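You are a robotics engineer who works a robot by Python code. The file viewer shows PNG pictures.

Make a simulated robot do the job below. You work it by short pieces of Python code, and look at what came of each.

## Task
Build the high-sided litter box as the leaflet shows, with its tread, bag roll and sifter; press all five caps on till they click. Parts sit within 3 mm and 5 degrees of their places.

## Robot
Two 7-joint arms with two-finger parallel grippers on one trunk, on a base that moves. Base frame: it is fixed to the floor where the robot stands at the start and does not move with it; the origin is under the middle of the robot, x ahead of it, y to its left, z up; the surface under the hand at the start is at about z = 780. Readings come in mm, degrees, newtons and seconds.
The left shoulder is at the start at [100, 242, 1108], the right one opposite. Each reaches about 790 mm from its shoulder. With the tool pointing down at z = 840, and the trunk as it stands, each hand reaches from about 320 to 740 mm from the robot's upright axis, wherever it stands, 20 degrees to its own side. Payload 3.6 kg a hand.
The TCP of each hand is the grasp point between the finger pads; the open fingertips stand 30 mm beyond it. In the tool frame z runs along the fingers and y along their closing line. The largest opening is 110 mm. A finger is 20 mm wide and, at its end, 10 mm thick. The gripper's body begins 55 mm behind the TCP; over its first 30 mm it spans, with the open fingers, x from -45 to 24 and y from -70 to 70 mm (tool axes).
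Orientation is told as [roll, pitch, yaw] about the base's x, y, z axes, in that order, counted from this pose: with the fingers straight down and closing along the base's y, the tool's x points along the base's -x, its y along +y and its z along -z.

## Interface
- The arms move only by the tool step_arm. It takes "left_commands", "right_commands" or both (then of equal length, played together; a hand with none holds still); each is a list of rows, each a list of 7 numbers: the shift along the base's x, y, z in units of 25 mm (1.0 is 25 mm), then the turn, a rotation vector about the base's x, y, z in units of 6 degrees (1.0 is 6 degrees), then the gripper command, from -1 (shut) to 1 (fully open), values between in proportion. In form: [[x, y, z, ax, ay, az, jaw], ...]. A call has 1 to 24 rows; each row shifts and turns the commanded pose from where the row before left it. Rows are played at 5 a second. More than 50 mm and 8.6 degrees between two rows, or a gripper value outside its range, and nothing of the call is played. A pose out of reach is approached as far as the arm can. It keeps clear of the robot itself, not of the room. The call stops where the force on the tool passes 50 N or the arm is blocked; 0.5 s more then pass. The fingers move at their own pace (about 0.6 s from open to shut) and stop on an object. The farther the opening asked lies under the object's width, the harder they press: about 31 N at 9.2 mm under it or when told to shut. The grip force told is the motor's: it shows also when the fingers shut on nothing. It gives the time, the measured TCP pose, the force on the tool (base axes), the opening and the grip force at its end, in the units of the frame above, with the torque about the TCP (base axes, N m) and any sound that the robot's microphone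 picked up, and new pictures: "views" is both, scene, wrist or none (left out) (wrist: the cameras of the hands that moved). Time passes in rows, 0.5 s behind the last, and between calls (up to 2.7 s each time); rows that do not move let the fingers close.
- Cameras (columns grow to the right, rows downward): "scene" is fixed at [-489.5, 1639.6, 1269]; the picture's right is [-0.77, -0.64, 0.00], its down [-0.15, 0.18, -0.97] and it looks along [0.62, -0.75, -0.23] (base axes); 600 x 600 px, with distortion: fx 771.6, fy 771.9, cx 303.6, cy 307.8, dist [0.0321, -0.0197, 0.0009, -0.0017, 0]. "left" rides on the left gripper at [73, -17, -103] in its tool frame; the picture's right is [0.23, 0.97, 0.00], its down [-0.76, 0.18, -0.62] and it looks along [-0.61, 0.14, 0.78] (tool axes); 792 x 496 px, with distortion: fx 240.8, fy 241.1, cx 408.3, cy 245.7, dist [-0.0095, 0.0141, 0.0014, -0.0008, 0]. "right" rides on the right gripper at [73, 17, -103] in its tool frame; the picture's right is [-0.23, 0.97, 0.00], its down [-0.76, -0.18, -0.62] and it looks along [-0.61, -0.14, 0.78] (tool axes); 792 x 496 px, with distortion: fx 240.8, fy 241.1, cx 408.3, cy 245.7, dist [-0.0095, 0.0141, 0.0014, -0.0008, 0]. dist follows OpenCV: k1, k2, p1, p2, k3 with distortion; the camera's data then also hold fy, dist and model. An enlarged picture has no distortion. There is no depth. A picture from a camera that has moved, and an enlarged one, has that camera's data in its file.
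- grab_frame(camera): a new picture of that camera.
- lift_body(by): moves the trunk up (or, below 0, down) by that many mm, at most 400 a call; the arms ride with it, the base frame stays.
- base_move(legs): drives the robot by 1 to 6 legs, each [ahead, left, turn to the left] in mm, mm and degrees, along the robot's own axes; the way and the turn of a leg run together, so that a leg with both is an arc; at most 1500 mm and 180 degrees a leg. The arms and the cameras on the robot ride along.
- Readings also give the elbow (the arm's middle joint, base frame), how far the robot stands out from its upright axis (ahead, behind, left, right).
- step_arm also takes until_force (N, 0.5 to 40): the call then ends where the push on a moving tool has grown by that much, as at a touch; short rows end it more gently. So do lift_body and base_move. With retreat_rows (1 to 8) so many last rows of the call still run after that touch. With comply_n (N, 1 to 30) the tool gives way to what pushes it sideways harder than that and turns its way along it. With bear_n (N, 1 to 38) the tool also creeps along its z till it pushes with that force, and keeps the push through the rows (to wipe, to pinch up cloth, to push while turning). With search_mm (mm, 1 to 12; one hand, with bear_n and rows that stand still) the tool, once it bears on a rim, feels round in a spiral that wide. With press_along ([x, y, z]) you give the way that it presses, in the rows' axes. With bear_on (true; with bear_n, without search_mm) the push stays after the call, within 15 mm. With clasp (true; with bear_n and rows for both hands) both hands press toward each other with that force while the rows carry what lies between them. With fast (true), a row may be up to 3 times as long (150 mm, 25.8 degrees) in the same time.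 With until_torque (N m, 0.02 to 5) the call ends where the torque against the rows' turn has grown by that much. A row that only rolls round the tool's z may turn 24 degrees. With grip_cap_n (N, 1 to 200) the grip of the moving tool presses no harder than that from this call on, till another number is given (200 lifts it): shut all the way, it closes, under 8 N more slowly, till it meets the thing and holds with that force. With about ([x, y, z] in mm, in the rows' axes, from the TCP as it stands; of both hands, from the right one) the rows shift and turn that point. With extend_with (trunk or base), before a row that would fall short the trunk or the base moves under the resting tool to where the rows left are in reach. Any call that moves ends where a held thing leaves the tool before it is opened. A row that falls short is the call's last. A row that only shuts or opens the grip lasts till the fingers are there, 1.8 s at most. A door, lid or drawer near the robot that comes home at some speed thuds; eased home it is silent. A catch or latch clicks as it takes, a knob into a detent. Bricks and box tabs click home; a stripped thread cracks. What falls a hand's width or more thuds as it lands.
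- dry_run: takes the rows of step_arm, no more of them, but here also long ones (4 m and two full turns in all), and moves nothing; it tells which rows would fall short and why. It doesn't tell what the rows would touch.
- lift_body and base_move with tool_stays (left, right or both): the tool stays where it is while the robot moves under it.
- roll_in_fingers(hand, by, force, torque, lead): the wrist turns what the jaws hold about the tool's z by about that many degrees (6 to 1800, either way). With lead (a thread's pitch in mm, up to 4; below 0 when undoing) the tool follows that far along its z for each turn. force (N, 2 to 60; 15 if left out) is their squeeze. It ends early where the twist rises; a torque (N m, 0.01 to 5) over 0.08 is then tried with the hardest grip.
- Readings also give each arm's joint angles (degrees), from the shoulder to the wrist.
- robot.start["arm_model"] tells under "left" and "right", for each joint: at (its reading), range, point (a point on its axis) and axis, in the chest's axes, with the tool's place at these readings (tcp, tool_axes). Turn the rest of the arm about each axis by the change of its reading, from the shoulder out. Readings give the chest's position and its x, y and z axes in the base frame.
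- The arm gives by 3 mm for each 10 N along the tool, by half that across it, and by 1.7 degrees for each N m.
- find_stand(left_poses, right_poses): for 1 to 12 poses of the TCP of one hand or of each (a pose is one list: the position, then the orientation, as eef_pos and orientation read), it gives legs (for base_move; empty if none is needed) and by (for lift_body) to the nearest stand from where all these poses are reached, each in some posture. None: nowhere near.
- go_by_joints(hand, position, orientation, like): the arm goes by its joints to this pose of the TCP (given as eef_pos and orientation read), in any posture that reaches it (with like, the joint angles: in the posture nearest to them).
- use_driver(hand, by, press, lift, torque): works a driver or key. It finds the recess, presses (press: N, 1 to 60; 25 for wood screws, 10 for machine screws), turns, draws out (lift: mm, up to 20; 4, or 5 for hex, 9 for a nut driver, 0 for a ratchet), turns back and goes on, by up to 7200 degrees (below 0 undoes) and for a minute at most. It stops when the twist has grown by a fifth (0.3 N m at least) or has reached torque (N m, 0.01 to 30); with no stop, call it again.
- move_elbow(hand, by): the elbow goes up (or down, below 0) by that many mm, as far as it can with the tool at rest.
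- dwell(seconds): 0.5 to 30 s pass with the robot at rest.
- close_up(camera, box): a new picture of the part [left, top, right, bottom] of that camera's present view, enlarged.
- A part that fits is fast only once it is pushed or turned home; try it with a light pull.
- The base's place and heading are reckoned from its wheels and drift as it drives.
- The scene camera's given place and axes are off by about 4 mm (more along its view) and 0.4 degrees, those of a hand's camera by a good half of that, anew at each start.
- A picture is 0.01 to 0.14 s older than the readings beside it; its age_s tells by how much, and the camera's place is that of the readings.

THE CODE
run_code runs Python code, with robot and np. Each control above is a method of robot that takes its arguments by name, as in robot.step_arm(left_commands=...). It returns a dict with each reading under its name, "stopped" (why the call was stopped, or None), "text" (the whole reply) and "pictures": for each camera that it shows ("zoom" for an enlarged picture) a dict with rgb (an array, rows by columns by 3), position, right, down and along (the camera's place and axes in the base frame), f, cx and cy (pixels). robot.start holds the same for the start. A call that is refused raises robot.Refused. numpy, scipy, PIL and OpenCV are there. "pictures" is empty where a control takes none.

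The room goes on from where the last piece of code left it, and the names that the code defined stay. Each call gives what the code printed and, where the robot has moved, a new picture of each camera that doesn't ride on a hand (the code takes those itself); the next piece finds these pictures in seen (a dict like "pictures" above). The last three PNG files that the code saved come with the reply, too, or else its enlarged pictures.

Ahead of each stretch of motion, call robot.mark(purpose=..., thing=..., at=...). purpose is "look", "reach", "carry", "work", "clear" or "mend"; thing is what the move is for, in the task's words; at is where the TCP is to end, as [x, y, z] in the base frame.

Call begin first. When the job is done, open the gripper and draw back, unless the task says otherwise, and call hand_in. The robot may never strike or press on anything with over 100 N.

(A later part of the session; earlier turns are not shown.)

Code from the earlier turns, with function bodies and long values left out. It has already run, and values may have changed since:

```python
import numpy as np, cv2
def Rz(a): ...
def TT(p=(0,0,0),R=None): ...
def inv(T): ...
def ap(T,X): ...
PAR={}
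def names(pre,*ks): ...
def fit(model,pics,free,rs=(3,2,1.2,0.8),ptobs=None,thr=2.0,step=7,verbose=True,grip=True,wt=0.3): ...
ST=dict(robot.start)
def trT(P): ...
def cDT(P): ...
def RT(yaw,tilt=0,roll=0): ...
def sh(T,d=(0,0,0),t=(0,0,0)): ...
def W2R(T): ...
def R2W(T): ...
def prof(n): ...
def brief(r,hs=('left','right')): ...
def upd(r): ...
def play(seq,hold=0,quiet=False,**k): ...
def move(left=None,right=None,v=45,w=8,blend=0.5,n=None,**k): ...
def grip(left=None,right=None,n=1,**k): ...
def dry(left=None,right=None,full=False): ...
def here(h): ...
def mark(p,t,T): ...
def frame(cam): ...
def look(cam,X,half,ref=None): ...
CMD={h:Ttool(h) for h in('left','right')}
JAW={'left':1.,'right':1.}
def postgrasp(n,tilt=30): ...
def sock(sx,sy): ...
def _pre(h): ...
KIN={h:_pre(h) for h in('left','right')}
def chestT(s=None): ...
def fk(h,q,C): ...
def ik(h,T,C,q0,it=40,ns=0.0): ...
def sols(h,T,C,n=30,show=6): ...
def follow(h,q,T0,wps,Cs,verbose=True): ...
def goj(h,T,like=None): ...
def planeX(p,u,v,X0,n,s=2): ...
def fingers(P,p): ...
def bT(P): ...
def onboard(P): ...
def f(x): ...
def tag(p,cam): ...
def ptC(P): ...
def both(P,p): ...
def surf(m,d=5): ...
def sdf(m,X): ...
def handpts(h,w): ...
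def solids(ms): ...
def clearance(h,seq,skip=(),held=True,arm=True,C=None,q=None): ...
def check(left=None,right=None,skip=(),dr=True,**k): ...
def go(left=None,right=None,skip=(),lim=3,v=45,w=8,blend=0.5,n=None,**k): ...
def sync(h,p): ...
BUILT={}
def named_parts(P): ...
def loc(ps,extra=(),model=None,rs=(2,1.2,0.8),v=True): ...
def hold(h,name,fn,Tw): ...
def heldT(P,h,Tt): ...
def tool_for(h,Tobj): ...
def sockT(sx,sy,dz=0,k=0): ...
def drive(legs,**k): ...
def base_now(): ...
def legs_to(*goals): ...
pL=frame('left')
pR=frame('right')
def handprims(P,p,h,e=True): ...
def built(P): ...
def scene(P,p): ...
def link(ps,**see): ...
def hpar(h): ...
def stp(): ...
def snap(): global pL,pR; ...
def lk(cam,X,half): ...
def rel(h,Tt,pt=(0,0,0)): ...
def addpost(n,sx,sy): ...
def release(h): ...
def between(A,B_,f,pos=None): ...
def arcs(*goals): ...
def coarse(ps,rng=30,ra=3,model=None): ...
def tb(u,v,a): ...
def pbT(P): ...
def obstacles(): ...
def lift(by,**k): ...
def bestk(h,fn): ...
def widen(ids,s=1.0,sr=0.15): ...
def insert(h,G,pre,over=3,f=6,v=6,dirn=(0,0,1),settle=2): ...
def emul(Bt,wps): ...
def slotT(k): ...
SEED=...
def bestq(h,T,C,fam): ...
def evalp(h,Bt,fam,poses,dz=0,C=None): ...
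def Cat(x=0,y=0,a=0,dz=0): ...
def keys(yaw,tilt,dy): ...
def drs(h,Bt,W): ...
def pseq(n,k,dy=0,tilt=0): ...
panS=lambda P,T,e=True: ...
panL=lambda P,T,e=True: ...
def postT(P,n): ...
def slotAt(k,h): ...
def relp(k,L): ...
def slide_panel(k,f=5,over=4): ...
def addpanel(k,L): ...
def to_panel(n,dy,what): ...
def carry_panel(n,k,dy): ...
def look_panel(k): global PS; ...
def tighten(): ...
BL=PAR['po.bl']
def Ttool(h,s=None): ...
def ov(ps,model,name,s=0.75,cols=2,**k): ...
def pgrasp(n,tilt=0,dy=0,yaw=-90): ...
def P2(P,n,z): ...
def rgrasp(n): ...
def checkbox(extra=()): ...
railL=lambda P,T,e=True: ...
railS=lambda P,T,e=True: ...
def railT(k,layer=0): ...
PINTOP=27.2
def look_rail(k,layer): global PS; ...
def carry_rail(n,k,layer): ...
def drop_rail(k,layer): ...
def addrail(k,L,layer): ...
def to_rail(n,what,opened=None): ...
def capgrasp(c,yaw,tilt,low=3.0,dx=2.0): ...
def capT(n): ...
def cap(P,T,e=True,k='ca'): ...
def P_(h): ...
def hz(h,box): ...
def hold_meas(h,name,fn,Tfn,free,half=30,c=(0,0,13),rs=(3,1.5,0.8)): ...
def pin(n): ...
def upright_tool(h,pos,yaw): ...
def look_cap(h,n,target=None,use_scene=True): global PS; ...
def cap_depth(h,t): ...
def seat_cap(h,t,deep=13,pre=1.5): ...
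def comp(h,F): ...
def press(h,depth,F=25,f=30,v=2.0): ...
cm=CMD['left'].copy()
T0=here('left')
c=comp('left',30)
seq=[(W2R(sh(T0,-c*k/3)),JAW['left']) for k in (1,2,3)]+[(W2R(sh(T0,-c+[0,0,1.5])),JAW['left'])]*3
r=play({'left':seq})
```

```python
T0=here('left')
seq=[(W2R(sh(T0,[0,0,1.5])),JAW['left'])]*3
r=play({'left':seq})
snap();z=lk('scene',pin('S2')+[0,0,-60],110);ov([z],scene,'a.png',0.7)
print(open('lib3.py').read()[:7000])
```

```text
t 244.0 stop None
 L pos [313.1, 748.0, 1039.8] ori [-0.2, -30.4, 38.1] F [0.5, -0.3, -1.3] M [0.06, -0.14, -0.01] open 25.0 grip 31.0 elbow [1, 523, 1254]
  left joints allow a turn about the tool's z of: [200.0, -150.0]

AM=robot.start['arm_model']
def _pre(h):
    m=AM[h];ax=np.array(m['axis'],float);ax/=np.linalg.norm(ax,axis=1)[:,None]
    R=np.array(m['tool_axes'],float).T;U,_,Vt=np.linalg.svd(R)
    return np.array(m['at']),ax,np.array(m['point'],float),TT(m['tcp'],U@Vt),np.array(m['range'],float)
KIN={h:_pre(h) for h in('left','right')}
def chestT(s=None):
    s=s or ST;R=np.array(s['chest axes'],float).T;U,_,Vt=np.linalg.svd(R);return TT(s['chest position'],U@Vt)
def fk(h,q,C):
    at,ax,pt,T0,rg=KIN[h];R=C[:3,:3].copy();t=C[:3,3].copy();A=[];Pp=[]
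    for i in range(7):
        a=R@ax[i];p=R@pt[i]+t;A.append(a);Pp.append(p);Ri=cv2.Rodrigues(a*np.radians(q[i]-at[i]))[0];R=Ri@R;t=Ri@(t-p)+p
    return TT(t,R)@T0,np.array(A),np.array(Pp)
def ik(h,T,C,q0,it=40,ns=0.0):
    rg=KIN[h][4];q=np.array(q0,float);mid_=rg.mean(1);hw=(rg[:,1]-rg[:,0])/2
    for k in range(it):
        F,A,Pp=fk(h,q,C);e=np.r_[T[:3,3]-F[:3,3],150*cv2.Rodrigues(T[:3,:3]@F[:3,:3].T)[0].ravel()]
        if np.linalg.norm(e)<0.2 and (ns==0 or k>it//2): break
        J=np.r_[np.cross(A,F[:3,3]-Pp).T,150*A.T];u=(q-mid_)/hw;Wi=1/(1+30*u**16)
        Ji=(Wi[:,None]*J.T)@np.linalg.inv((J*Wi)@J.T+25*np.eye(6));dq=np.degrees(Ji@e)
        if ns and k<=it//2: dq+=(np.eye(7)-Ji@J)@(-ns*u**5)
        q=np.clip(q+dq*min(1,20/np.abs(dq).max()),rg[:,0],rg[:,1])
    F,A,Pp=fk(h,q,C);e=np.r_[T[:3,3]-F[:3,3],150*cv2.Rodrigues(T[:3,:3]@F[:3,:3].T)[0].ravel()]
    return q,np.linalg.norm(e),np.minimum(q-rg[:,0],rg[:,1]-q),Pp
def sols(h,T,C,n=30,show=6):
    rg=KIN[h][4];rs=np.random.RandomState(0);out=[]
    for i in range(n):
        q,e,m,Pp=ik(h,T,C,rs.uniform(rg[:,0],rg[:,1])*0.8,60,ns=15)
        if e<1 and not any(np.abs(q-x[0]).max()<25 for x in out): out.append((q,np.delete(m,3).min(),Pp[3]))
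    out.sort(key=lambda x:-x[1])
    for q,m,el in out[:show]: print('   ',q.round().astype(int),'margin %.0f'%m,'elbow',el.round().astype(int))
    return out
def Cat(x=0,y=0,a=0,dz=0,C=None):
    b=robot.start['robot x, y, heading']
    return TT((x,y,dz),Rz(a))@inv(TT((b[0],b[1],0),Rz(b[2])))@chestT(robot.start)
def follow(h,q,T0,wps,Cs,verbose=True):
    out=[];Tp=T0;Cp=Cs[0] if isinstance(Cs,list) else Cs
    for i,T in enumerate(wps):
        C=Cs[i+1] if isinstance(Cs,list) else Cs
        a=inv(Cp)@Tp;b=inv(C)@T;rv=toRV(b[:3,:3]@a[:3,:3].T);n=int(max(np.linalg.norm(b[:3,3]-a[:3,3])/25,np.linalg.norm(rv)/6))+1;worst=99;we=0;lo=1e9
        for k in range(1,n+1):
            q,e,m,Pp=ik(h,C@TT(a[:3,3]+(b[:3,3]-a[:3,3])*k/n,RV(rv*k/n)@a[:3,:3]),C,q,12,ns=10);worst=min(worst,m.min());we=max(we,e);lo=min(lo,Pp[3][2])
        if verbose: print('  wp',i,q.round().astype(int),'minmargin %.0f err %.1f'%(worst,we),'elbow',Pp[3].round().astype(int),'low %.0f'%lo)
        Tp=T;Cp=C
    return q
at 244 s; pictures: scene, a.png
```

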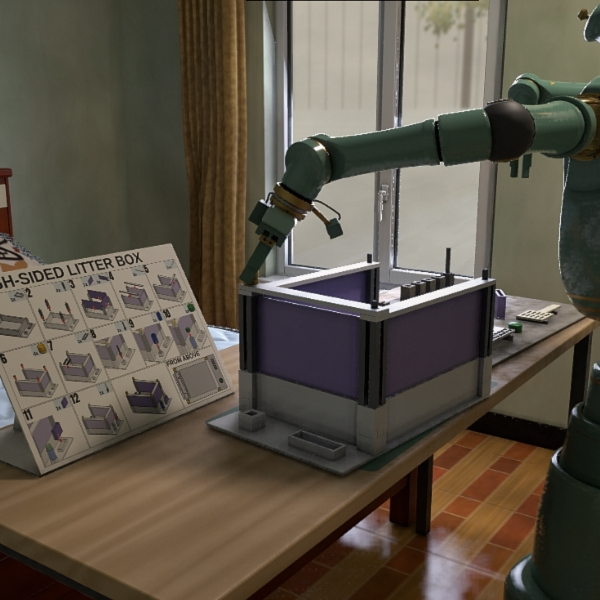

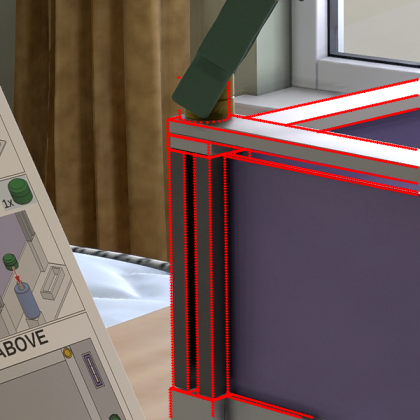

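```python
print(base_now()[:3,3],np.degrees(np.arctan2(base_now()[1,0],base_now()[0,0])))
cB=capT('cB')[:3,3];cC=capT('cC')[:3,3];print(cB,cC,cDT(PAR))
Cn=R2W(chestT())
def CB(Bt): return TT((Bt[0],Bt[1],0),Rz(Bt[2]))@inv(base_now())@Cn
for Bt in [(-29,-20,-10.2),(-22,-70,-10),(-22,-110,-10)]:
    for yaw,tilt in[(-45,30),(-45,35),(-45,40)]:
        G=capgrasp(cB,yaw,tilt);G3=capgrasp(pin('S3'),60,tilt)
        print(Bt,yaw,tilt,drs('left',Bt,[sh(here('left'),[0,0,80]),sh(G,[0,0,330]),G]),'||',drs('left',Bt,[sh(G3,[0,0,60]),G3]))
import inspect
print(RT(0,0,0),RT(0,30,0))
```

```text
[-28.58 -18.6    0.  ] -10.172277401820015
[ 529.27 -257.83  786.85] [707.02 -96.44 779.06] [[   0.      0.18    0.98  680.1 ]
 [  -0.      0.98   -0.18 -303.74]
 [  -1.      0.      0.    791.81]
 [   0.      0.      0.      1.  ]]
(-29, -20, -10.2) -45 30 left hand would fall short: row 3 (row 3: joint 2 at its end ; short by 41.0 mm and 0.0 degrees; the last pose is in reach with th || every row is in reach
(-29, -20, -10.2) -45 35 left hand would fall short: row 3 (row 3: joint 2 at its end ; short by 12.0 mm and 0.0 degrees; the last pose is in reach with th || every row is in reach
(-29, -20, -10.2) -45 40 every row is in reach || every row is in reach
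(-22, -70, -10) -45 30 every row is in reach || every row is in reach
(-22, -70, -10) -45 35 every row is in reach || every row is in reach
(-22, -70, -10) -45 40 every row is in reach || every row is in reach
(-22, -110, -10) -45 30 every row is in reach || every row is in reach
(-22, -110, -10) -45 35 every row is in reach || every row is in reach
(-22, -110, -10) -45 40 every row is in reach || every row is in reach
[[-1.  0.  0.]
 [ 0.  1.  0.]
 [ 0.  0. -1.]] [[-0.87  0.    0.5 ]
 [ 0.    1.    0.  ]
 [-0.5   0.   -0.87]]
at 244 s; pictures: scene
```

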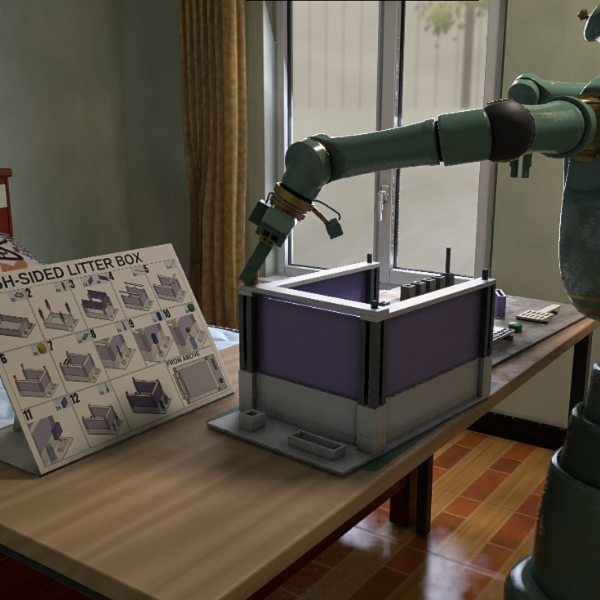

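```python
Bt=(-28.58,-18.6,-10.17)
for yaw in(-20,-30,-45,-60):
    for tilt in (35,40,43):
        G=capgrasp(cB,yaw,tilt)
        print(yaw,tilt,drs('left',Bt,[sh(here('left'),[0,0,80]),sh(G,[0,0,330]),G,sh(G,[10,-10,-3])]))
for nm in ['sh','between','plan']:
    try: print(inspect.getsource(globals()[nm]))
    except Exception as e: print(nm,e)
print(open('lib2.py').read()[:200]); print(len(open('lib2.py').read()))
s=open('lib.py').read(); print(len(s)); print(s[-5000:])
```

```text
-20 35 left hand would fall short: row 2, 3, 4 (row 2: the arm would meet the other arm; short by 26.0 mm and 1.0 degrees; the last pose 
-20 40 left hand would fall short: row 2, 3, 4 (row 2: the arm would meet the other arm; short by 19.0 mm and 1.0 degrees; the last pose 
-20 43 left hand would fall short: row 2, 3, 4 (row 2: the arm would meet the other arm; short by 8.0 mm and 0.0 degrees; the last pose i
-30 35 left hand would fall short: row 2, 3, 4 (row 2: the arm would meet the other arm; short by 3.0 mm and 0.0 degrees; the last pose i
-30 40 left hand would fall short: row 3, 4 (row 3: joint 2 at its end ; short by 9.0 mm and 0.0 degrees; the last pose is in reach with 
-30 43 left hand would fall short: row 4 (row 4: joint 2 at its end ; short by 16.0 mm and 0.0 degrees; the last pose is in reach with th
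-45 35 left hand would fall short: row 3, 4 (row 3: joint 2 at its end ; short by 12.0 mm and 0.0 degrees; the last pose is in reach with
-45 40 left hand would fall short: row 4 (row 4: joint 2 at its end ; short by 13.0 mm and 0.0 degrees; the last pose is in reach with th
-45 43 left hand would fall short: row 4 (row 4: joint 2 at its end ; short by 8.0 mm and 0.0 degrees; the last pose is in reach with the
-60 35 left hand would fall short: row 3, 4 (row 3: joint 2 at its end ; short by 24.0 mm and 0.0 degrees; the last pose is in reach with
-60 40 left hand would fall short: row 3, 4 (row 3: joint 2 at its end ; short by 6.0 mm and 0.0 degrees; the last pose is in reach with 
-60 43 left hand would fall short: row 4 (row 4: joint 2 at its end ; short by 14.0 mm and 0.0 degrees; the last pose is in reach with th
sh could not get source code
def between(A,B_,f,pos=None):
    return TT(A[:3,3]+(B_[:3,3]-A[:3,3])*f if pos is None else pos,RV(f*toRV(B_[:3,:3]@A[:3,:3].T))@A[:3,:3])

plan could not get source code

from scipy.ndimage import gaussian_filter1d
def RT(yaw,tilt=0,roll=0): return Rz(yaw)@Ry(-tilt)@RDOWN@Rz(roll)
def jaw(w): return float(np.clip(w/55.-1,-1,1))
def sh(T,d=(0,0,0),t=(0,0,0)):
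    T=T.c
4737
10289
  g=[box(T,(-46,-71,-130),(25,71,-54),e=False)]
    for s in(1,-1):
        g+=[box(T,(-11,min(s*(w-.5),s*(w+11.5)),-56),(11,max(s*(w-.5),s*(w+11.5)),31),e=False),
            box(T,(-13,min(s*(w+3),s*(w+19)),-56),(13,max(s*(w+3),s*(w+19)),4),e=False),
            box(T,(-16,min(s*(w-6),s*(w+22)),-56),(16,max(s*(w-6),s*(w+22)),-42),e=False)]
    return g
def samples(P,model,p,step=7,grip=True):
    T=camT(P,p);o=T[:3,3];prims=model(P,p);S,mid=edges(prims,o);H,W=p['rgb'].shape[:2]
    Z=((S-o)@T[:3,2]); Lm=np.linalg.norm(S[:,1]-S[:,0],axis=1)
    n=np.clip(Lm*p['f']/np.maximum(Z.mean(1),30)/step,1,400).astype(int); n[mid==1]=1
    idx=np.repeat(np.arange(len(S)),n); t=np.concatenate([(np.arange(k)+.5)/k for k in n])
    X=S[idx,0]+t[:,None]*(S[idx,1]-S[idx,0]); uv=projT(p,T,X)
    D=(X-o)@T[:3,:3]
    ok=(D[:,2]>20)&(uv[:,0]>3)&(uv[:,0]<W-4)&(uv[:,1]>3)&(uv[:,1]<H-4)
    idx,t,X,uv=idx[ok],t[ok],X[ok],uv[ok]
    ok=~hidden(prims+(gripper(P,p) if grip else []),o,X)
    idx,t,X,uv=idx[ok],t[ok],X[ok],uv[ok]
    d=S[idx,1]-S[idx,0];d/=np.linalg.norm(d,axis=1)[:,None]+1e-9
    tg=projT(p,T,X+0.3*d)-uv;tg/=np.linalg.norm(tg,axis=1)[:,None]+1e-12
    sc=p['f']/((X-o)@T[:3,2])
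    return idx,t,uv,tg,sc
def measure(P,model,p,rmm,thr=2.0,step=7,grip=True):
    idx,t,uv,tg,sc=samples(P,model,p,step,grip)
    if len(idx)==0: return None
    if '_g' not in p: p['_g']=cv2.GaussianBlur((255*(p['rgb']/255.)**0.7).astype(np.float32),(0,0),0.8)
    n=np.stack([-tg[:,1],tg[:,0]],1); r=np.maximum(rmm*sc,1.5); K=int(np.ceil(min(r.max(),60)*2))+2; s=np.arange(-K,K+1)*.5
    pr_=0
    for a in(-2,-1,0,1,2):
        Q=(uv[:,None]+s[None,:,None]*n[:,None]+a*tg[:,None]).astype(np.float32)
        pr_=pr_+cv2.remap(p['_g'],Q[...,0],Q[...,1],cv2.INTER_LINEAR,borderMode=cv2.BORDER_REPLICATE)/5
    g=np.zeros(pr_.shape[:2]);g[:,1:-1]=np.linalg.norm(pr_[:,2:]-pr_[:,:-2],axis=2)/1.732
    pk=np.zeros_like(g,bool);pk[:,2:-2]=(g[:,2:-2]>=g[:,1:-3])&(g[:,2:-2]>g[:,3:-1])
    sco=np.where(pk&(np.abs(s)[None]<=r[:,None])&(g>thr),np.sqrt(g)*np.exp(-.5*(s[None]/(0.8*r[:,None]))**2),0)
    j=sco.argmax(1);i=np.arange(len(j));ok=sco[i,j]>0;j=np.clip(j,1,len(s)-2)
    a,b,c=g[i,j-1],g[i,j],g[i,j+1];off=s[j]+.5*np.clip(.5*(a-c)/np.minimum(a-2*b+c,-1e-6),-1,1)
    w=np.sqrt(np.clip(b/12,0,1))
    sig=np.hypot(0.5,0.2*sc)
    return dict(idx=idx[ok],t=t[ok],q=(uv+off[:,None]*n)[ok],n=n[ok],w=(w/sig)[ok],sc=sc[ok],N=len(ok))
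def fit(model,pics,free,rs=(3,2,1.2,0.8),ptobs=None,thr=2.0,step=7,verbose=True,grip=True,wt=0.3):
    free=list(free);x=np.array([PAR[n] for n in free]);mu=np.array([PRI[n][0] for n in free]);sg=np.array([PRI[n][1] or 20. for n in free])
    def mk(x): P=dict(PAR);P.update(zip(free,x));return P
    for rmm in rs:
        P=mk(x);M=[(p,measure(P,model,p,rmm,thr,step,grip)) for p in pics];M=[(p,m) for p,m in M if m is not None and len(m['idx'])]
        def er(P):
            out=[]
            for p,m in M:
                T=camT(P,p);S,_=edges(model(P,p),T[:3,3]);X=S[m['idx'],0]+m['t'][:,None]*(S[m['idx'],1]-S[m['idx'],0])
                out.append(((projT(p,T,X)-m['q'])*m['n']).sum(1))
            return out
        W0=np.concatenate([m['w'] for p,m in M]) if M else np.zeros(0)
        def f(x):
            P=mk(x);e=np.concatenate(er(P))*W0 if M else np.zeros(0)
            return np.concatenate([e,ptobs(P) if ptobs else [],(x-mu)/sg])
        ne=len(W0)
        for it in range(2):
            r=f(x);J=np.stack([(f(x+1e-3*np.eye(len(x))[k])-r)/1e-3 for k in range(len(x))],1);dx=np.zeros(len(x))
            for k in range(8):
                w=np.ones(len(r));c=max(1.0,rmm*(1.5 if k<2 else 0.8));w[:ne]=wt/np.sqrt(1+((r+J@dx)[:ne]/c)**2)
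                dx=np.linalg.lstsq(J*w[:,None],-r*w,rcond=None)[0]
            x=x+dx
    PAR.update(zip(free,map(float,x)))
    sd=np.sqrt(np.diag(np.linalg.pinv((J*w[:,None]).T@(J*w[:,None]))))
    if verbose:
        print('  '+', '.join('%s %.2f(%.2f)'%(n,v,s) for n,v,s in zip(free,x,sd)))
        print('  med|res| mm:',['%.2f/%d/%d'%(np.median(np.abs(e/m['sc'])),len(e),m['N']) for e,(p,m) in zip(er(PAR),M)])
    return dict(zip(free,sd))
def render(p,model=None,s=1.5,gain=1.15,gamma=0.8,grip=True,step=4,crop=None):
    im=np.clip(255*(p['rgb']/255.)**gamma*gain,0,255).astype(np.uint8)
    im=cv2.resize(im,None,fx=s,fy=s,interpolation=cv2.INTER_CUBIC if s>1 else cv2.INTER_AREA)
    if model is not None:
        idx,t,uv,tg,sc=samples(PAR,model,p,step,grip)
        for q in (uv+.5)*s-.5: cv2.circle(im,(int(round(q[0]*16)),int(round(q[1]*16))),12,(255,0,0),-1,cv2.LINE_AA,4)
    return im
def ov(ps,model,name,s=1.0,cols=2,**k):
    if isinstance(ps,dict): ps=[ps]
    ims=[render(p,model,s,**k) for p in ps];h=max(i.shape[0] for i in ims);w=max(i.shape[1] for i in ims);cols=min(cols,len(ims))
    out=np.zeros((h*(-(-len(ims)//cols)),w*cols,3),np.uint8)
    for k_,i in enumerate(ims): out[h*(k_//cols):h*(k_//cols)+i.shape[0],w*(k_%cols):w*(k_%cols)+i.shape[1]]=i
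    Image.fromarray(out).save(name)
at 244 s; pictures: scene
```

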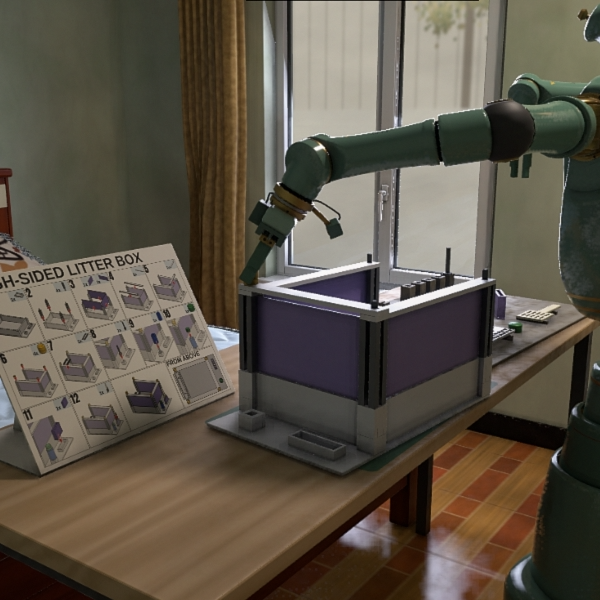

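```python
a=cDT(PAR)[:3,2];cDc=ap(cDT(PAR),(0,0,14));ycD=np.degrees(np.arctan2(a[1],a[0]))
GD=TT(cDc+[0,0,20],RT(ycD,0));GD5=TT(cDc+[0,0,20],RT(ycD,-8))
tdc=np.array([PAR['td.x'],PAR['td.y'],PAR['td.z']]);tp=ap(trT(PAR),(0,-165,0));tp[2]=865
def S4pose(yaw,t): return sh(TT(pin('S4')+[0,0,14],RT(yaw,t)),t=(0,0,-20))
for Bt in [(-30,50,45),(-20,0,55),(-15,-30,60),(-15,-60,55),(-10,-30,70)]:
    evalp('right',Bt,'B',[('cD',GD),('cD-8',GD5),('S4/90',S4pose(90,90)),('S4/60',S4pose(60,90)),('S4/110',S4pose(110,90)),('cC',capgrasp(cC,0,30)),('S1',capgrasp(pin('S1'),60,30)),('td',TT(tdc+[0,0,20],RT(-90,0))),('tdp',TT(tp+[0,0,20],RT(0,0)))],C=CB(Bt))
    evalp('left',Bt,'A',[('S3',capgrasp(pin('S3'),60,30)),('S3',capgrasp(pin('S3'),60,35))],C=CB(Bt))
print(KIN['right'][4])
```

```text
right (-30, 50, 45) B cD -- | cD-8 -- | S4/90 -- | S4/60 -- | S4/110 -- | cC 21(q7 -105,ez 1184) | S1 31(q7 -120,ez 1322) | td 12(q7 40,ez 1169) | tdp 18(q7 -84,ez 1179)
left (-30, 50, 45) A S3 53(q7 75,ez 1187) | S3 49(q7 77,ez 1180)
right (-20, 0, 55) B cD -- | cD-8 -- | S4/90 -- | S4/60 -- | S4/110 -- | cC 12(q7 -91,ez 1199) | S1 30(q7 -118,ez 1318) | td 12(q7 48,ez 1170) | tdp 23(q7 -82,ez 1181)
left (-20, 0, 55) A S3 37(q7 56,ez 1200) | S3 43(q7 59,ez 1194)
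right (-15, -30, 60) B cD 2(q7 158,ez 1081) | cD-8 -- | S4/90 -- | S4/60 -- | S4/110 -- | cC -- | S1 30(q7 -118,ez 1315) | td 14(q7 51,ez 1171) | tdp 24(q7 -83,ez 1180)
left (-15, -30, 60) A S3 11(q7 38,ez 1210) | S3 22(q7 44,ez 1198)
right (-15, -60, 55) B cD -- | cD-8 4(q7 160,ez 1165) | S4/90 -- | S4/60 -- | S4/110 -- | cC 12(q7 -87,ez 1198) | S1 32(q7 -125,ez 1305) | td 22(q7 42,ez 1168) | tdp 1(q7 -104,ez 1161)
left (-15, -60, 55) A S3 5(q7 32,ez 1214) | S3 18(q7 39,ez 1201)
right (-10, -30, 70) B cD 13(q7 158,ez 1101) | cD-8 -- | S4/90 -- | S4/60 -- | S4/110 -- | cC -- | S1 26(q7 -113,ez 1315) | td 6(q7 60,ez 1171) | tdp 39(q7 -71,ez 1189)
left (-10, -30, 70) A S3 -- | S3 --
[[ -66.  170.]
 [ -23.  147.]
 [-147.  147.]
 [   2.  144.]
 [-164.  164.]
 [-164.  164.]
 [-172.  172.]]
at 244 s; pictures: none, as the robot has not moved
```

```python
print(SEED, np.array(ST['right_joint angles']))
Bt=(-15,-60,55);C=CB(Bt)
for nm,T in [('GD',GD),('GD flip',TT(cDc+[0,0,20],RT(ycD,0,180))),('S4 90',S4pose(90,90)),('S4 90 flip',S4pose(90,90)@TT((0,0,0),Rz(180))),('S4 120',S4pose(120,90)),('S4 120 flip',S4pose(120,90)@TT((0,0,0),Rz(180)))]:
    print(nm);sols('right',T,C,n=40)
```

```text
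{'A': [[110, 30, -85, 95, 125, -110, 0], [130, 50, -90, 120, 130, -110, 60], [100, 0, -90, 70, 100, -105, 0], [80, 60, -50, 90, 150, -110, 0]], 'B': [[110, 30, -100, 92, -114, 99, 0], [145, 60, -105, 125, -100, 120, 0], [100, 0, -100, 70, -120, 95, 0], [140, 80, -90, 90, -110, 120, 0]]} [ 111.3   45.7  -96.7   98.4 -115.6  114.   -75. ]
GD
    [   5   45   46   49   61 -103   39] margin 61 elbow [ 411 -274 1051]
    [  21   37   70   49   31 -108   26] margin 56 elbow [ 422 -215 1037]
    [ 44  35 100  49 -15 -97   2] margin 47 elbow [ 457 -154 1069]
    [ 37  35  90  49 117 102 127] margin 45 elbow [ 444 -169 1054]
    [ -3  78 -33  49 126 -60  36] margin 38 elbow [ 461 -318 1174]
    [  75   78 -145   49  -36   46  172] margin 0 elbow [ 493 -273 1207]
GD flip
    [  0  79 -39  49 -83  59   3] margin 66 elbow [ 464 -316 1177]
    [ 22  81 -71  49 -69  54   2] margin 66 elbow [ 474 -305 1190]
    [ -11   73  -13   49 -101   67    3] margin 55 elbow [ 450 -325 1156]
    [ 41  82 -97  49 -59  51   0] margin 50 elbow [ 480 -297 1197]
    [ 43  35  99  49 107  97 -56] margin 48 elbow [ 457 -154 1068]
    [ -12   63   11   49   97  -80 -137] margin 35 elbow [ 430 -326 1119]
S4 90
    [  46    7  -84   99  120   61 -114] margin 30 elbow [ 332   11 1023]
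    [ 34   4 -71  99 -33 -50  83] margin 27 elbow [294 -20 989]
    [ 19  -4 -55  99 -33 -35  57] margin 19 elbow [224 -55 961]
    [  3 -19 -38  99 163  21 169] margin 1 elbow [117 -78 968]
S4 90 flip
    [ 57   7 -95  99 -21 -70 -67] margin 30 elbow [ 353   41 1062]
    [ 36   5 -74  99 121  52  59] margin 28 elbow [302 -15 994]
    [ 34   4 -72  99 -33 -50 -96] margin 27 elbow [295 -20 989]
    [  89   -6 -129   99  129   95   98] margin 17 elbow [ 334  126 1204]
    [  0 -23 -34  99   6 -20 162] margin 0 elbow [ 94 -78 976]
S4 120
    [ 61  17 -91  94 114  20 -66] margin 40 elbow [ 406   17 1087]
    [ 59  17 -88  94 -54 -17 119] margin 40 elbow [ 402   11 1077]
    [ 49  16 -76  94 -25  -8  75] margin 39 elbow [ 379  -10 1040]
    [ 46  15 -72  94  -2  -7  48] margin 38 elbow [ 370  -16 1029]
    [ 42  14 -67  94  28  -8  15] margin 37 elbow [ 358  -22 1017]
    [ 26   3 -46  94  71 -27 -37] margin 26 elbow [279 -45 973]
S4 120 flip
    [ 58  17 -87  94 118  17 109] margin 40 elbow [ 401   10 1074]
    [ 66  17 -97  94 -57 -24 -49] margin 40 elbow [ 411   27 1104]
    [ 52  16 -79  94 -39 -10 -87] margin 39 elbow [ 386   -4 1050]
    [  47   15  -73   94  -12   -8 -121] margin 38 elbow [ 373  -13 1033]
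    [  80   13 -115   94  106   41  129] margin 32 elbow [ 413   63 1165]
    [  28    5  -49   94 -123   24  -46] margin 28 elbow [293 -43 978]
at 244 s; pictures: none, as the robot has not moved
```

```python
FL=TT((0,0,0),Rz(180))
def GDf(al): return sh(TT(cDc,RT(ycD,al)),t=(0,0,-21))@FL
def S4f(yaw,al): return sh(TT(pin('S4')+[0,0,14],RT(yaw,90+al)),t=(0,0,-21))@FL
qR=np.array(ST['right_joint angles'])
for Bt in [(-15,-60,55),(-15,-30,60),(-15,-100,55),(-15,-120,45)]:
    C=CB(Bt);T0=C@inv(Cn)@here('right')
    for al,yf in[(0,120),(0,135),(-10,120),(-15,120)]:
        G=GDf(al);S=S4f(yf,al);W=[sh(G,[-40,0,150]),G,sh(G,[-60,40,200]),sh(S,[60,-120,40]),sh(S,[0,0,20]),sh(S,[0,0,-12])]
        print(Bt,al,yf,drs('right',Bt,W))
```

```text
(-15, -60, 55) 0 120 right hand would fall short: row 4, 5, 6 (row 4: joint 4 at its end ; short by 450.0 mm and 92.0 degrees; another posture of the a
(-15, -60, 55) 0 135 right hand would fall short: row 4, 5, 6 (row 4: joint 4 at its end ; short by 398.0 mm and 87.0 degrees; another posture of the a
(-15, -60, 55) -10 120 right hand would fall short: row 4, 5, 6 (row 4: joint 4 at its end ; short by 408.0 mm and 83.0 degrees; another posture of the a
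(-15, -60, 55) -15 120 right hand would fall short: row 2, 4, 5, 6 (row 2: the arm is stretched; short by 26.0 mm and 0.0 degrees; another posture of the
(-15, -30, 60) 0 120 right hand would fall short: row 4, 5, 6 (row 4: joint 2, 4 at its end ; short by 443.0 mm and 91.0 degrees; another posture of th
(-15, -30, 60) 0 135 right hand would fall short: row 4, 5, 6 (row 4: joint 2, 4 at its end ; short by 398.0 mm and 87.0 degrees; another posture of th
(-15, -30, 60) -10 120 right hand would fall short: row 2, 4, 5, 6 (row 2: the arm is stretched; short by 11.0 mm and 0.0 degrees; another posture of the
(-15, -30, 60) -15 120 right hand would fall short: row 2, 4, 5, 6 (row 2: the arm is stretched; short by 39.0 mm and 0.0 degrees; another posture of the
(-15, -100, 55) 0 120 right hand would fall short: row 4, 5, 6 (row 4: joint 4 at its end ; short by 452.0 mm and 93.0 degrees; another posture of the a
(-15, -100, 55) 0 135 right hand would fall short: row 4, 5, 6 (row 4: joint 4 at its end ; short by 398.0 mm and 87.0 degrees; another posture of the a
(-15, -100, 55) -10 120 right hand would fall short: row 4, 5 (row 4: joint 4 at its end ; short by 401.0 mm and 82.0 degrees; another posture of the arm 
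(-15, -100, 55) -15 120 right hand would fall short: row 2, 4 (row 2: the arm is stretched; short by 11.0 mm and 0.0 degrees; another posture of the arm r
(-15, -120, 45) 0 120 every row is in reach
(-15, -120, 45) 0 135 every row is in reach
(-15, -120, 45) -10 120 every row is in reach
(-15, -120, 45) -15 120 right hand would fall short: row 2 (row 2: the arm is stretched; short by 23.0 mm and 0.0 degrees; another posture of the arm reac
at 244 s; pictures: scene
```

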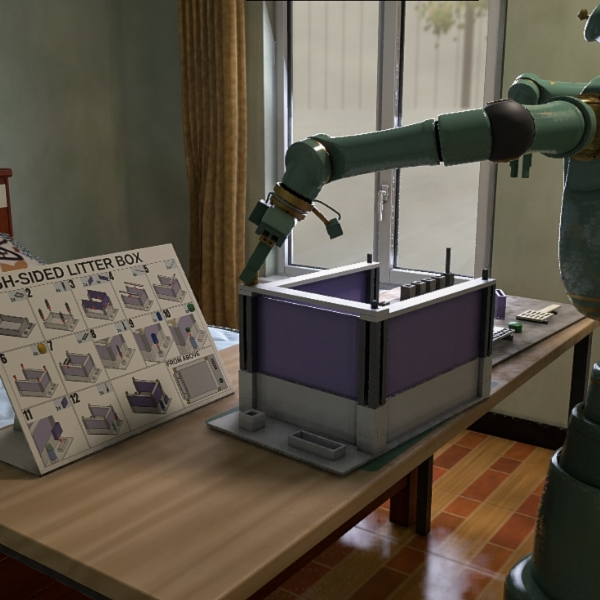

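```python
def capbuilt(n,dz=-9.7): return (lambda P: cap(P,postT(P,n)@TT((0,0,BL+PINTOP+dz))))
release('left');BUILT['C2']=capbuilt('S2')
X1=(-22,-105,-10)
GB=capgrasp(cB,-45,30);PB=sh(GB,t=(0,0,-120))
PBn=emul(X1,[PB])[0]
T0=here('left');T1=sh(T0,[0,0,25],t=(0,0,-40))
W=[(T1,50),(between(T1,PBn,0.35,pos=(430,480,1120)),50),(between(T1,PBn,0.7,pos=(470,170,1060)),50),(PBn,50)]
mark('clear','yellow cap',T1)
grip(left=50,n=2)
seq,d,ok=check(left=W,skip=('C2',))
print(d,ok,arcs(X1))
```

```text
t 245.0 stop None
 L pos [312.6, 746.9, 1043.2] ori [-0.4, -29.9, 38.1] F [0.1, 0.6, -0.4] M [0.02, 0.0, 0.01] open 49.7 grip 0.0 elbow [3, 522, 1254]
  left joints allow a turn about the tool's z of: [200.0, -150.0]
 clear left (23 rows): finger-Rend 15@0, finger-S2 21@0, finger-Rfar 23@0, finger-Wfar 33@0, finger-Wend 35@0 | q [68, 16, -85, 89, 65, -75, 64] margin 14
14.523493888292721 True [[np.float64(21.611711633289357), np.float64(-83.90957677880395), np.float64(0.17227740182001336)]]
at 245 s; pictures: scene
```

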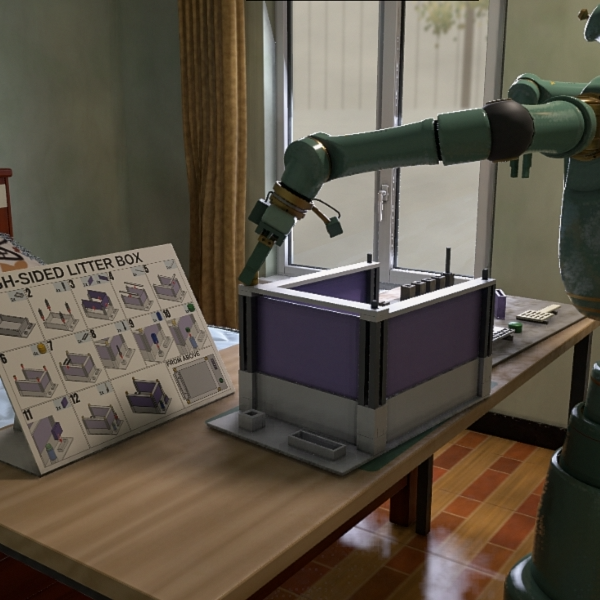

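```python
mark('reach','yellow cap',GB)
r=play(seq)
r=drive([[20,-84,0]])
snap();coarse([pL,pR],20,2);fit(scene,[pR,pL],stp(),rs=(3,2))
ov([pL,pR],scene,'a.png',0.7);print(base_now()[:3,3])
```

```text
t 250.1 stop None
 L pos [463.6, -107.3, 923.6] ori [0.2, -29.5, -42.6] F [0.6, -1.2, 0.4] M [0.01, 0.0, -0.02] open 49.7 grip 0.1 elbow [328, 232, 1144]
  left joints allow a turn about the tool's z of: [270.0, -140.0]
t 251.4 stop None
 L pos [471.9, -191.3, 922.9] ori [0.2, -29.4, -42.4] F [-0.3, 0.4, 0.0] M [0.06, 0.01, 0.0] open 49.7 grip 0.1 elbow [337, 148, 1142]
 R pos [408.7, -399.0, 1151.5] ori [-0.1, 0.3, -97.7] F [0.2, 0.4, 0.1] M [-0.01, -0.01, 0.02] open 24.2 grip 0.1 elbow [184, -580, 1322]
 base [-38.8, -103.7, -7.5] stands out [555.0, 305.0, 359.0, 515.0]
 coarse [11.8 -2.   1.   0.4] median 3.19
 coarse [12.18 -1.    0.    0.2 ] median 9.15
  st7.x 12.00(0.31), st7.y 4.00(1.08), st7.a -2.35(0.10)
  med|res| mm: ['0.24/408/420']
[-26.8 -99.7   0. ]
at 251 s; pictures: scene, a.png
```

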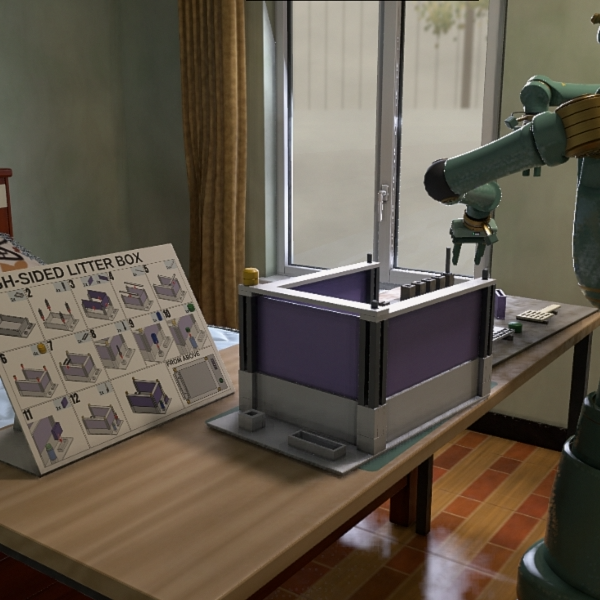

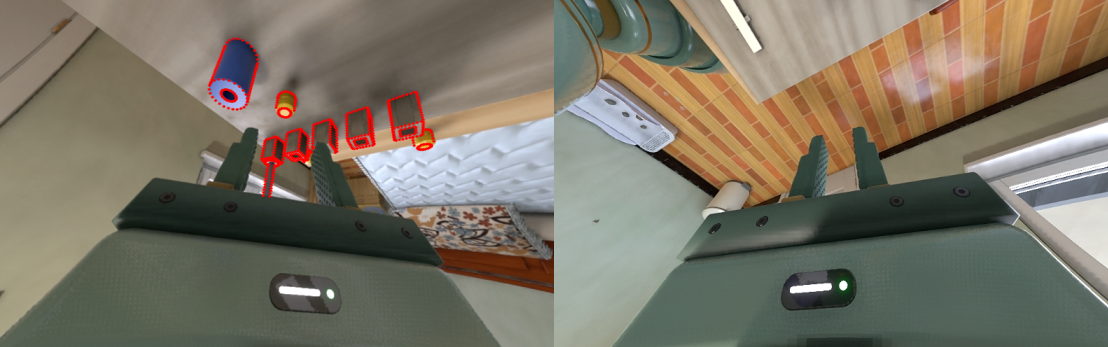

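```python
snap();z1=hz('left',[220,30,640,260]);z2=lk('left',cB+[0,0,12],30)
widen([pL['pid']]);loc([z1,z2],extra=['cB.x','cB.y'],model=scene)
ov([z1,z2],scene,'a.png',0.7);print(here('left')[:3,3],PB[:3,3],capT('cB')[:3,3])
```

```text
k108.x 0.09(0.24), k108.y -0.62(0.24), k108.z -0.27(0.25), k108.rx -0.10(0.09), k108.ry 0.04(0.08), k108.rz -0.05(0.06), cB.x 529.37(0.20), cB.y -257.80(0.20)
  med|res| mm: ['0.18/508/535', '0.09/159/159']
[ 479.72 -208.34  923.07] [ 480.95 -209.51  924.75] [ 529.37 -257.8   786.85]
at 251 s; pictures: a.png
```

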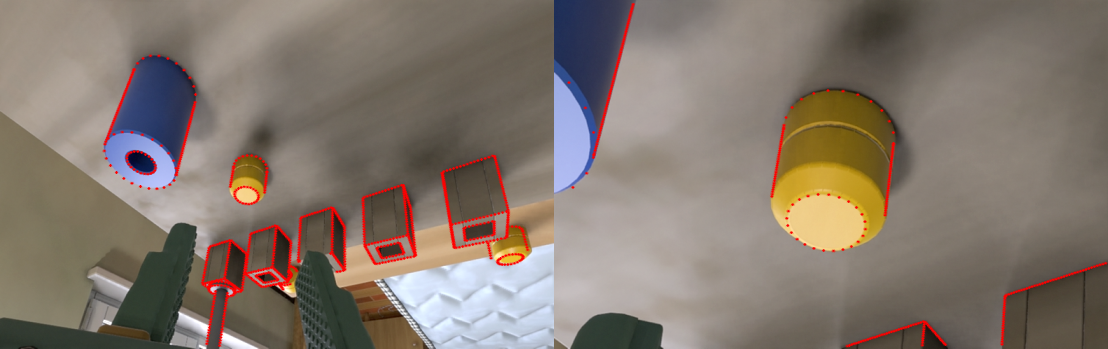

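```python
cB=capT('cB')[:3,3];GB=capgrasp(cB,-45,30,low=4.0)
mark('reach','yellow cap',GB)
r=go(left=[(sh(GB,t=(0,0,-25)),42),(GB,42)],skip=('cB',),lim=2,v=25)
```

```text
clear left (6 rows): finger-board 4@5, finger-ro 8@5, body-ro 11@5, finger-table 11@5, body-ho 30@5, finger-rack 34@5 | q [63, -1, -88, 51, 61, -52, 42] margin 22
t 253.0 stop None
 L pos [517.4, -232.3, 821.3] ori [-0.3, -30.2, -42.4] F [0.1, -0.5, 0.5] M [0.0, 0.0, 0.0] open 42.0 grip 0.1 elbow [304, 61, 1099]
  left joints allow a turn about the tool's z of: [220.0, -160.0]
at 253 s; pictures: scene
```

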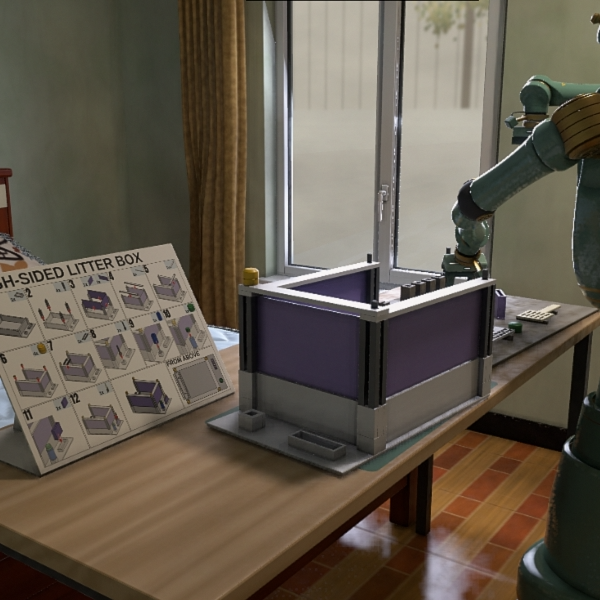

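```python
snap();z1=hz('left',[150,30,690,330]);z2=lk('left',cB+[0,0,12],35)
widen([pL['pid']]);loc([z1,z2],model=scene)
ov([z1,z2],scene,'a.png',0.7);print(ap(inv(GB),here('left')[:3,3]),here('left')[:3,3]-GB[:3,3])
```

```text
k110.x -0.15(0.10), k110.y -1.30(0.09), k110.z 0.59(0.13), k110.rx -0.08(0.08), k110.ry 0.11(0.07), k110.rz -0.02(0.06)
  med|res| mm: ['0.16/340/348', '0.08/168/169']
[0.18 0.49 1.05] [ 0.61  0.09 -1.  ]
at 253 s; pictures: a.png
```

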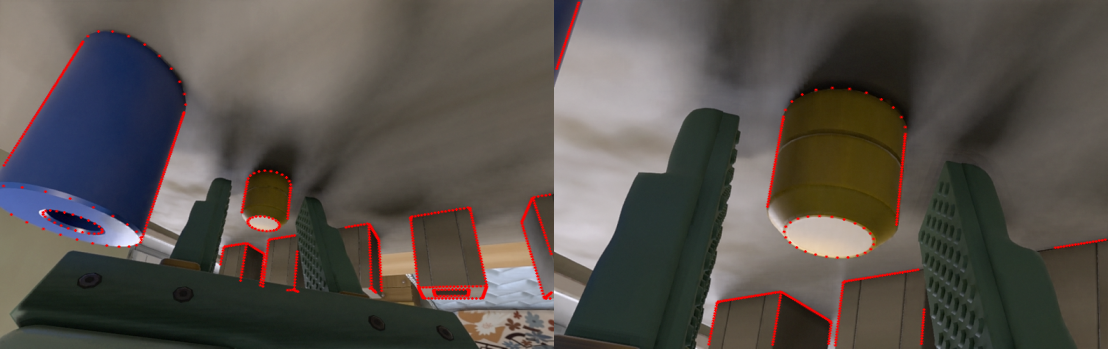

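```python
grip(left=0,n=3)
z=hold_meas('left','cB',lambda P,T,e=True:cap(P,T,e),lambda:capT('cB'),['cB.x','cB.y'])
t=pin('S3');A3=upright_tool('left',t+[0,0,14],65)
T0=here('left');T1=sh(T0,[0,0,70],t=(0,0,-20))
W=[T1,between(T1,A3,0.3,pos=(470,40,1060)),between(T1,A3,0.65,pos=(330,400,1150)),sh(A3,[10,-60,70]),A3]
seq,d,ok=check(left=W);print(d,ok)
ov([z],scene,'a.png',0.5)
```

```text
t 254.8 stop None
 L pos [516.8, -232.5, 820.9] ori [-0.1, -30.0, -42.3] F [0.1, 0.6, -0.2] M [0.0, -0.01, -0.01] open 24.9 grip 31.3 elbow [304, 61, 1099]
  left joints allow a turn about the tool's z of: [220.0, -160.0]
  k112.x -0.35(0.11), k112.y -1.09(0.14), k112.z 0.60(0.14), k112.rx -0.05(0.08), k112.ry 0.09(0.06), k112.rz 0.06(0.07), cB.x 530.14(0.30), cB.y -257.85(0.29)
  med|res| mm: ['0.08/110/111', '0.16/349/359']
 in hand [ 9.39  0.11 33.28] tool err [ 0.07 -0.02 -0.46]
 clear left (30 rows): held-board 12@0, finger-board 15@0, held-S3 16@29, finger-ro 18@0, held-table 19@0, finger-S3 20@29 | q [128, 133, -87, 71, 83, -93, 35] margin 2
12.123621440984266 True
at 255 s; pictures: scene, a.png
```

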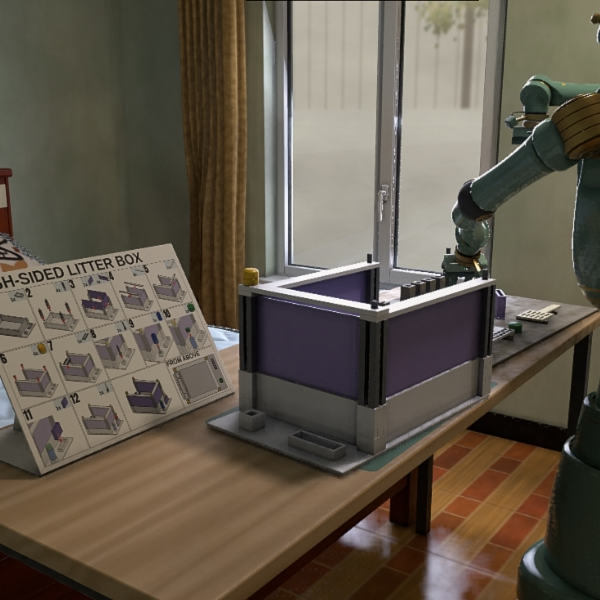

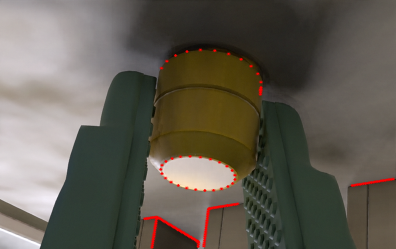

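```python
for yw in (65,80,90):
    A3=upright_tool('left',t+[0,0,14],yw)
    W=[T1,between(T1,A3,0.3,pos=(480,60,1040)),between(T1,A3,0.65,pos=(380,440,1110)),sh(A3,[30,-50,50]),A3]
    follow('left',np.array(ST['left_joint angles']),here('left'),W,R2W(chestT()))
    seq,d,ok=check(left=W);print(yw,d,ok)
```

```text
wp 0 [ 66   6 -81  70  65 -69  51] minmargin 24 err 0.0 elbow [ 340   88 1110] low 1099
  wp 1 [ 68  58 -69 125  81 -97  92] minmargin 19 err 0.0 elbow [ 279  348 1182] low 1107
  wp 2 [ 64 119 -68 120  95 -64  65] minmargin 10 err 0.0 elbow [  13  429 1334] low 1191
  wp 3 [106 136 -85  88  95 -89  52] minmargin 10 err 0.0 elbow [ -90  399 1222] low 1222
  wp 4 [115 133 -90  71  90 -82  36] minmargin 12 err 0.0 elbow [ -69  405 1193] low 1193
 clear left (29 rows): held-board 8@0, finger-board 11@0, held-S3 16@28, held-table 16@0, finger-ro 18@0, body-ro 18@0 | q [96, 132, -96, 71, 101, -66, 34] margin 10
65 8.468597245320666 True
  wp 0 [ 66   6 -81  70  65 -69  51] minmargin 24 err 0.0 elbow [ 340   88 1110] low 1099
  wp 1 [  69   57  -70  125   81 -101   99] minmargin 19 err 0.0 elbow [ 284  343 1182] low 1107
  wp 2 [ 63 117 -67 121  93 -72  81] minmargin 10 err 0.0 elbow [  23  432 1330] low 1191
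  wp 3 [ 93 134 -86  89  94 -84  73] minmargin 12 err 0.0 elbow [ -84  404 1268] low 1268
  wp 4 [ 99 131 -95  74  91 -74  58] minmargin 13 err 0.0 elbow [ -69  412 1241] low 1241
 clear left (29 rows): held-board 8@0, finger-board 11@0, held-S3 16@28, held-table 16@0, finger-ro 18@0, body-ro 18@0 | q [91, 130, -96, 74, 95, -67, 58] margin 10
80 8.454187308139467 True
  wp 0 [ 66   6 -81  70  65 -69  51] minmargin 24 err 0.0 elbow [ 340   88 1110] low 1099
  wp 1 [  70   56  -71  125   81 -103  103] minmargin 19 err 0.0 elbow [ 287  340 1183] low 1107
  wp 2 [ 63 115 -66 121  92 -78  91] minmargin 10 err 0.0 elbow [  31  434 1325] low 1192
  wp 3 [ 84 132 -86  89  95 -83  86] minmargin 14 err 0.0 elbow [ -71  409 1295] low 1295
  wp 4 [ 92 128 -96  74  92 -73  72] minmargin 16 err 0.0 elbow [ -57  418 1266] low 1266
 clear left (29 rows): held-board 12@0, finger-board 15@0, held-S3 16@28, finger-ro 18@0, finger-S3 20@28, held-table 20@0 | q [88, 128, -96, 74, 93, -70, 72] margin 10
90 12.41233335729953 True
at 255 s; pictures: scene
```

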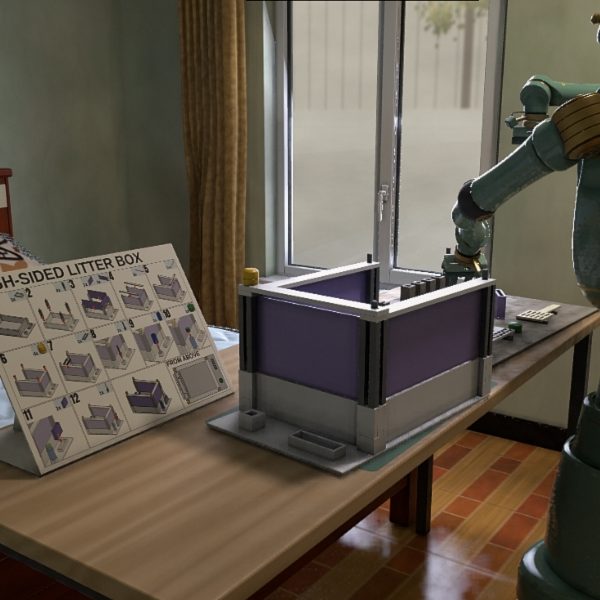

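```python
A3=upright_tool('left',t+[0,0,12],80)
W=[T1,between(T1,A3,0.3,pos=(490,60,1040)),between(T1,A3,0.65,pos=(390,450,1110)),sh(A3,[25,-40,45]),sh(A3,[0,0,6]),A3]
mark('carry','yellow cap',sh(A3,[0,0,-22]))
r=go(left=W)
```

```text
clear left (30 rows): held-board 12@0, held-S3 14@29, finger-board 15@0, finger-S3 18@29, finger-ro 18@0, held-table 19@0 | q [89, 130, -97, 74, 96, -65, 57] margin 12
t 262.4 stop None
 L pos [73.1, 739.2, 1061.7] ori [0.1, -30.0, 82.2] F [0.6, -0.3, -0.1] M [-0.02, -0.03, 0.0] open 24.9 grip 30.9 elbow [-102, 407, 1244]
  left joints allow a turn about the tool's z of: [230.0, -110.0]
at 262 s; pictures: scene
```

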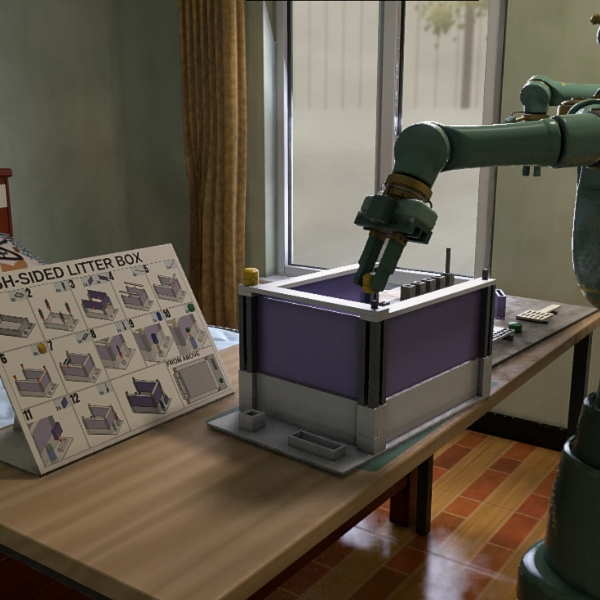

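```python
look_cap('left','S3')
```

```text
k114.x 0.79(0.14), k114.y -0.01(0.30), k114.z -0.36(0.38), k114.rx -0.12(0.10), k114.ry -0.26(0.10), k114.rz 0.21(0.04), hleft.x 0.17(0.26), hleft.y 0.14(0.24), hleft.z 0.00(0.35), hleft.rx -0.11(0.55), hleft.ry 0.00(0.55), hleft.rz 0.02(0.66)
  med|res| mm: ['0.10/248/353', '0.17/408/680', '0.11/103/297', '0.22/1071/1178']
 cap off [-1.26  1.27 12.46] axis [ 0.01 -0.01  1.  ]
at 262 s; pictures: a.png
```

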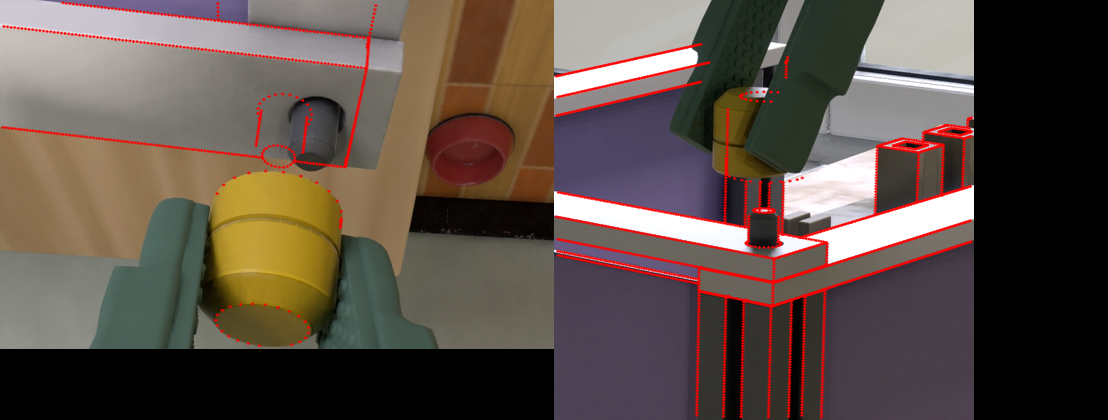

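```python
for n_ in names(pL['pid']): PAR[n_]=0.
pA=[p for p in [z] ]
coarse([pL],12,1.2);fit(scene,[pL],stp(),rs=(3,2))
look_cap('left','S3');look_cap('left','S3')
```

```text
coarse [ 9.5  6.   0.  -1.2] median 2.67
 coarse [10.94  6.   -2.   -0.6 ] median 6.1
  st7.x 9.19(0.83), st7.y 5.14(0.33), st7.a -2.94(0.06)
  med|res| mm: ['0.28/496/510']
  k114.x 0.49(0.10), k114.y 0.10(0.08), k114.z -0.80(0.26), k114.rx 0.06(0.06), k114.ry -0.10(0.06), k114.rz -0.14(0.03), hleft.x 0.16(0.23), hleft.y 0.05(0.23), hleft.z -0.05(0.28), hleft.rx -0.01(0.54), hleft.ry -0.04(0.52), hleft.rz -0.01(0.66)
  med|res| mm: ['0.08/285/352', '0.15/647/712', '0.13/276/313', '0.22/1112/1166']
 cap off [ 4.71  0.77 13.03] axis [ 0. -0.  1.]
  k114.x 0.51(0.10), k114.y 0.10(0.08), k114.z -0.80(0.26), k114.rx 0.06(0.06), k114.ry -0.11(0.05), k114.rz -0.14(0.03), hleft.x 0.16(0.23), hleft.y 0.04(0.23), hleft.z -0.05(0.28), hleft.rx 0.00(0.54), hleft.ry -0.04(0.52), hleft.rz -0.01(0.66)
  med|res| mm: ['0.09/284/351', '0.15/656/712', '0.13/274/313', '0.22/1112/1166']
 cap off [ 4.73  0.76 13.02] axis [-0. -0.  1.]
at 262 s; pictures: a.png
```

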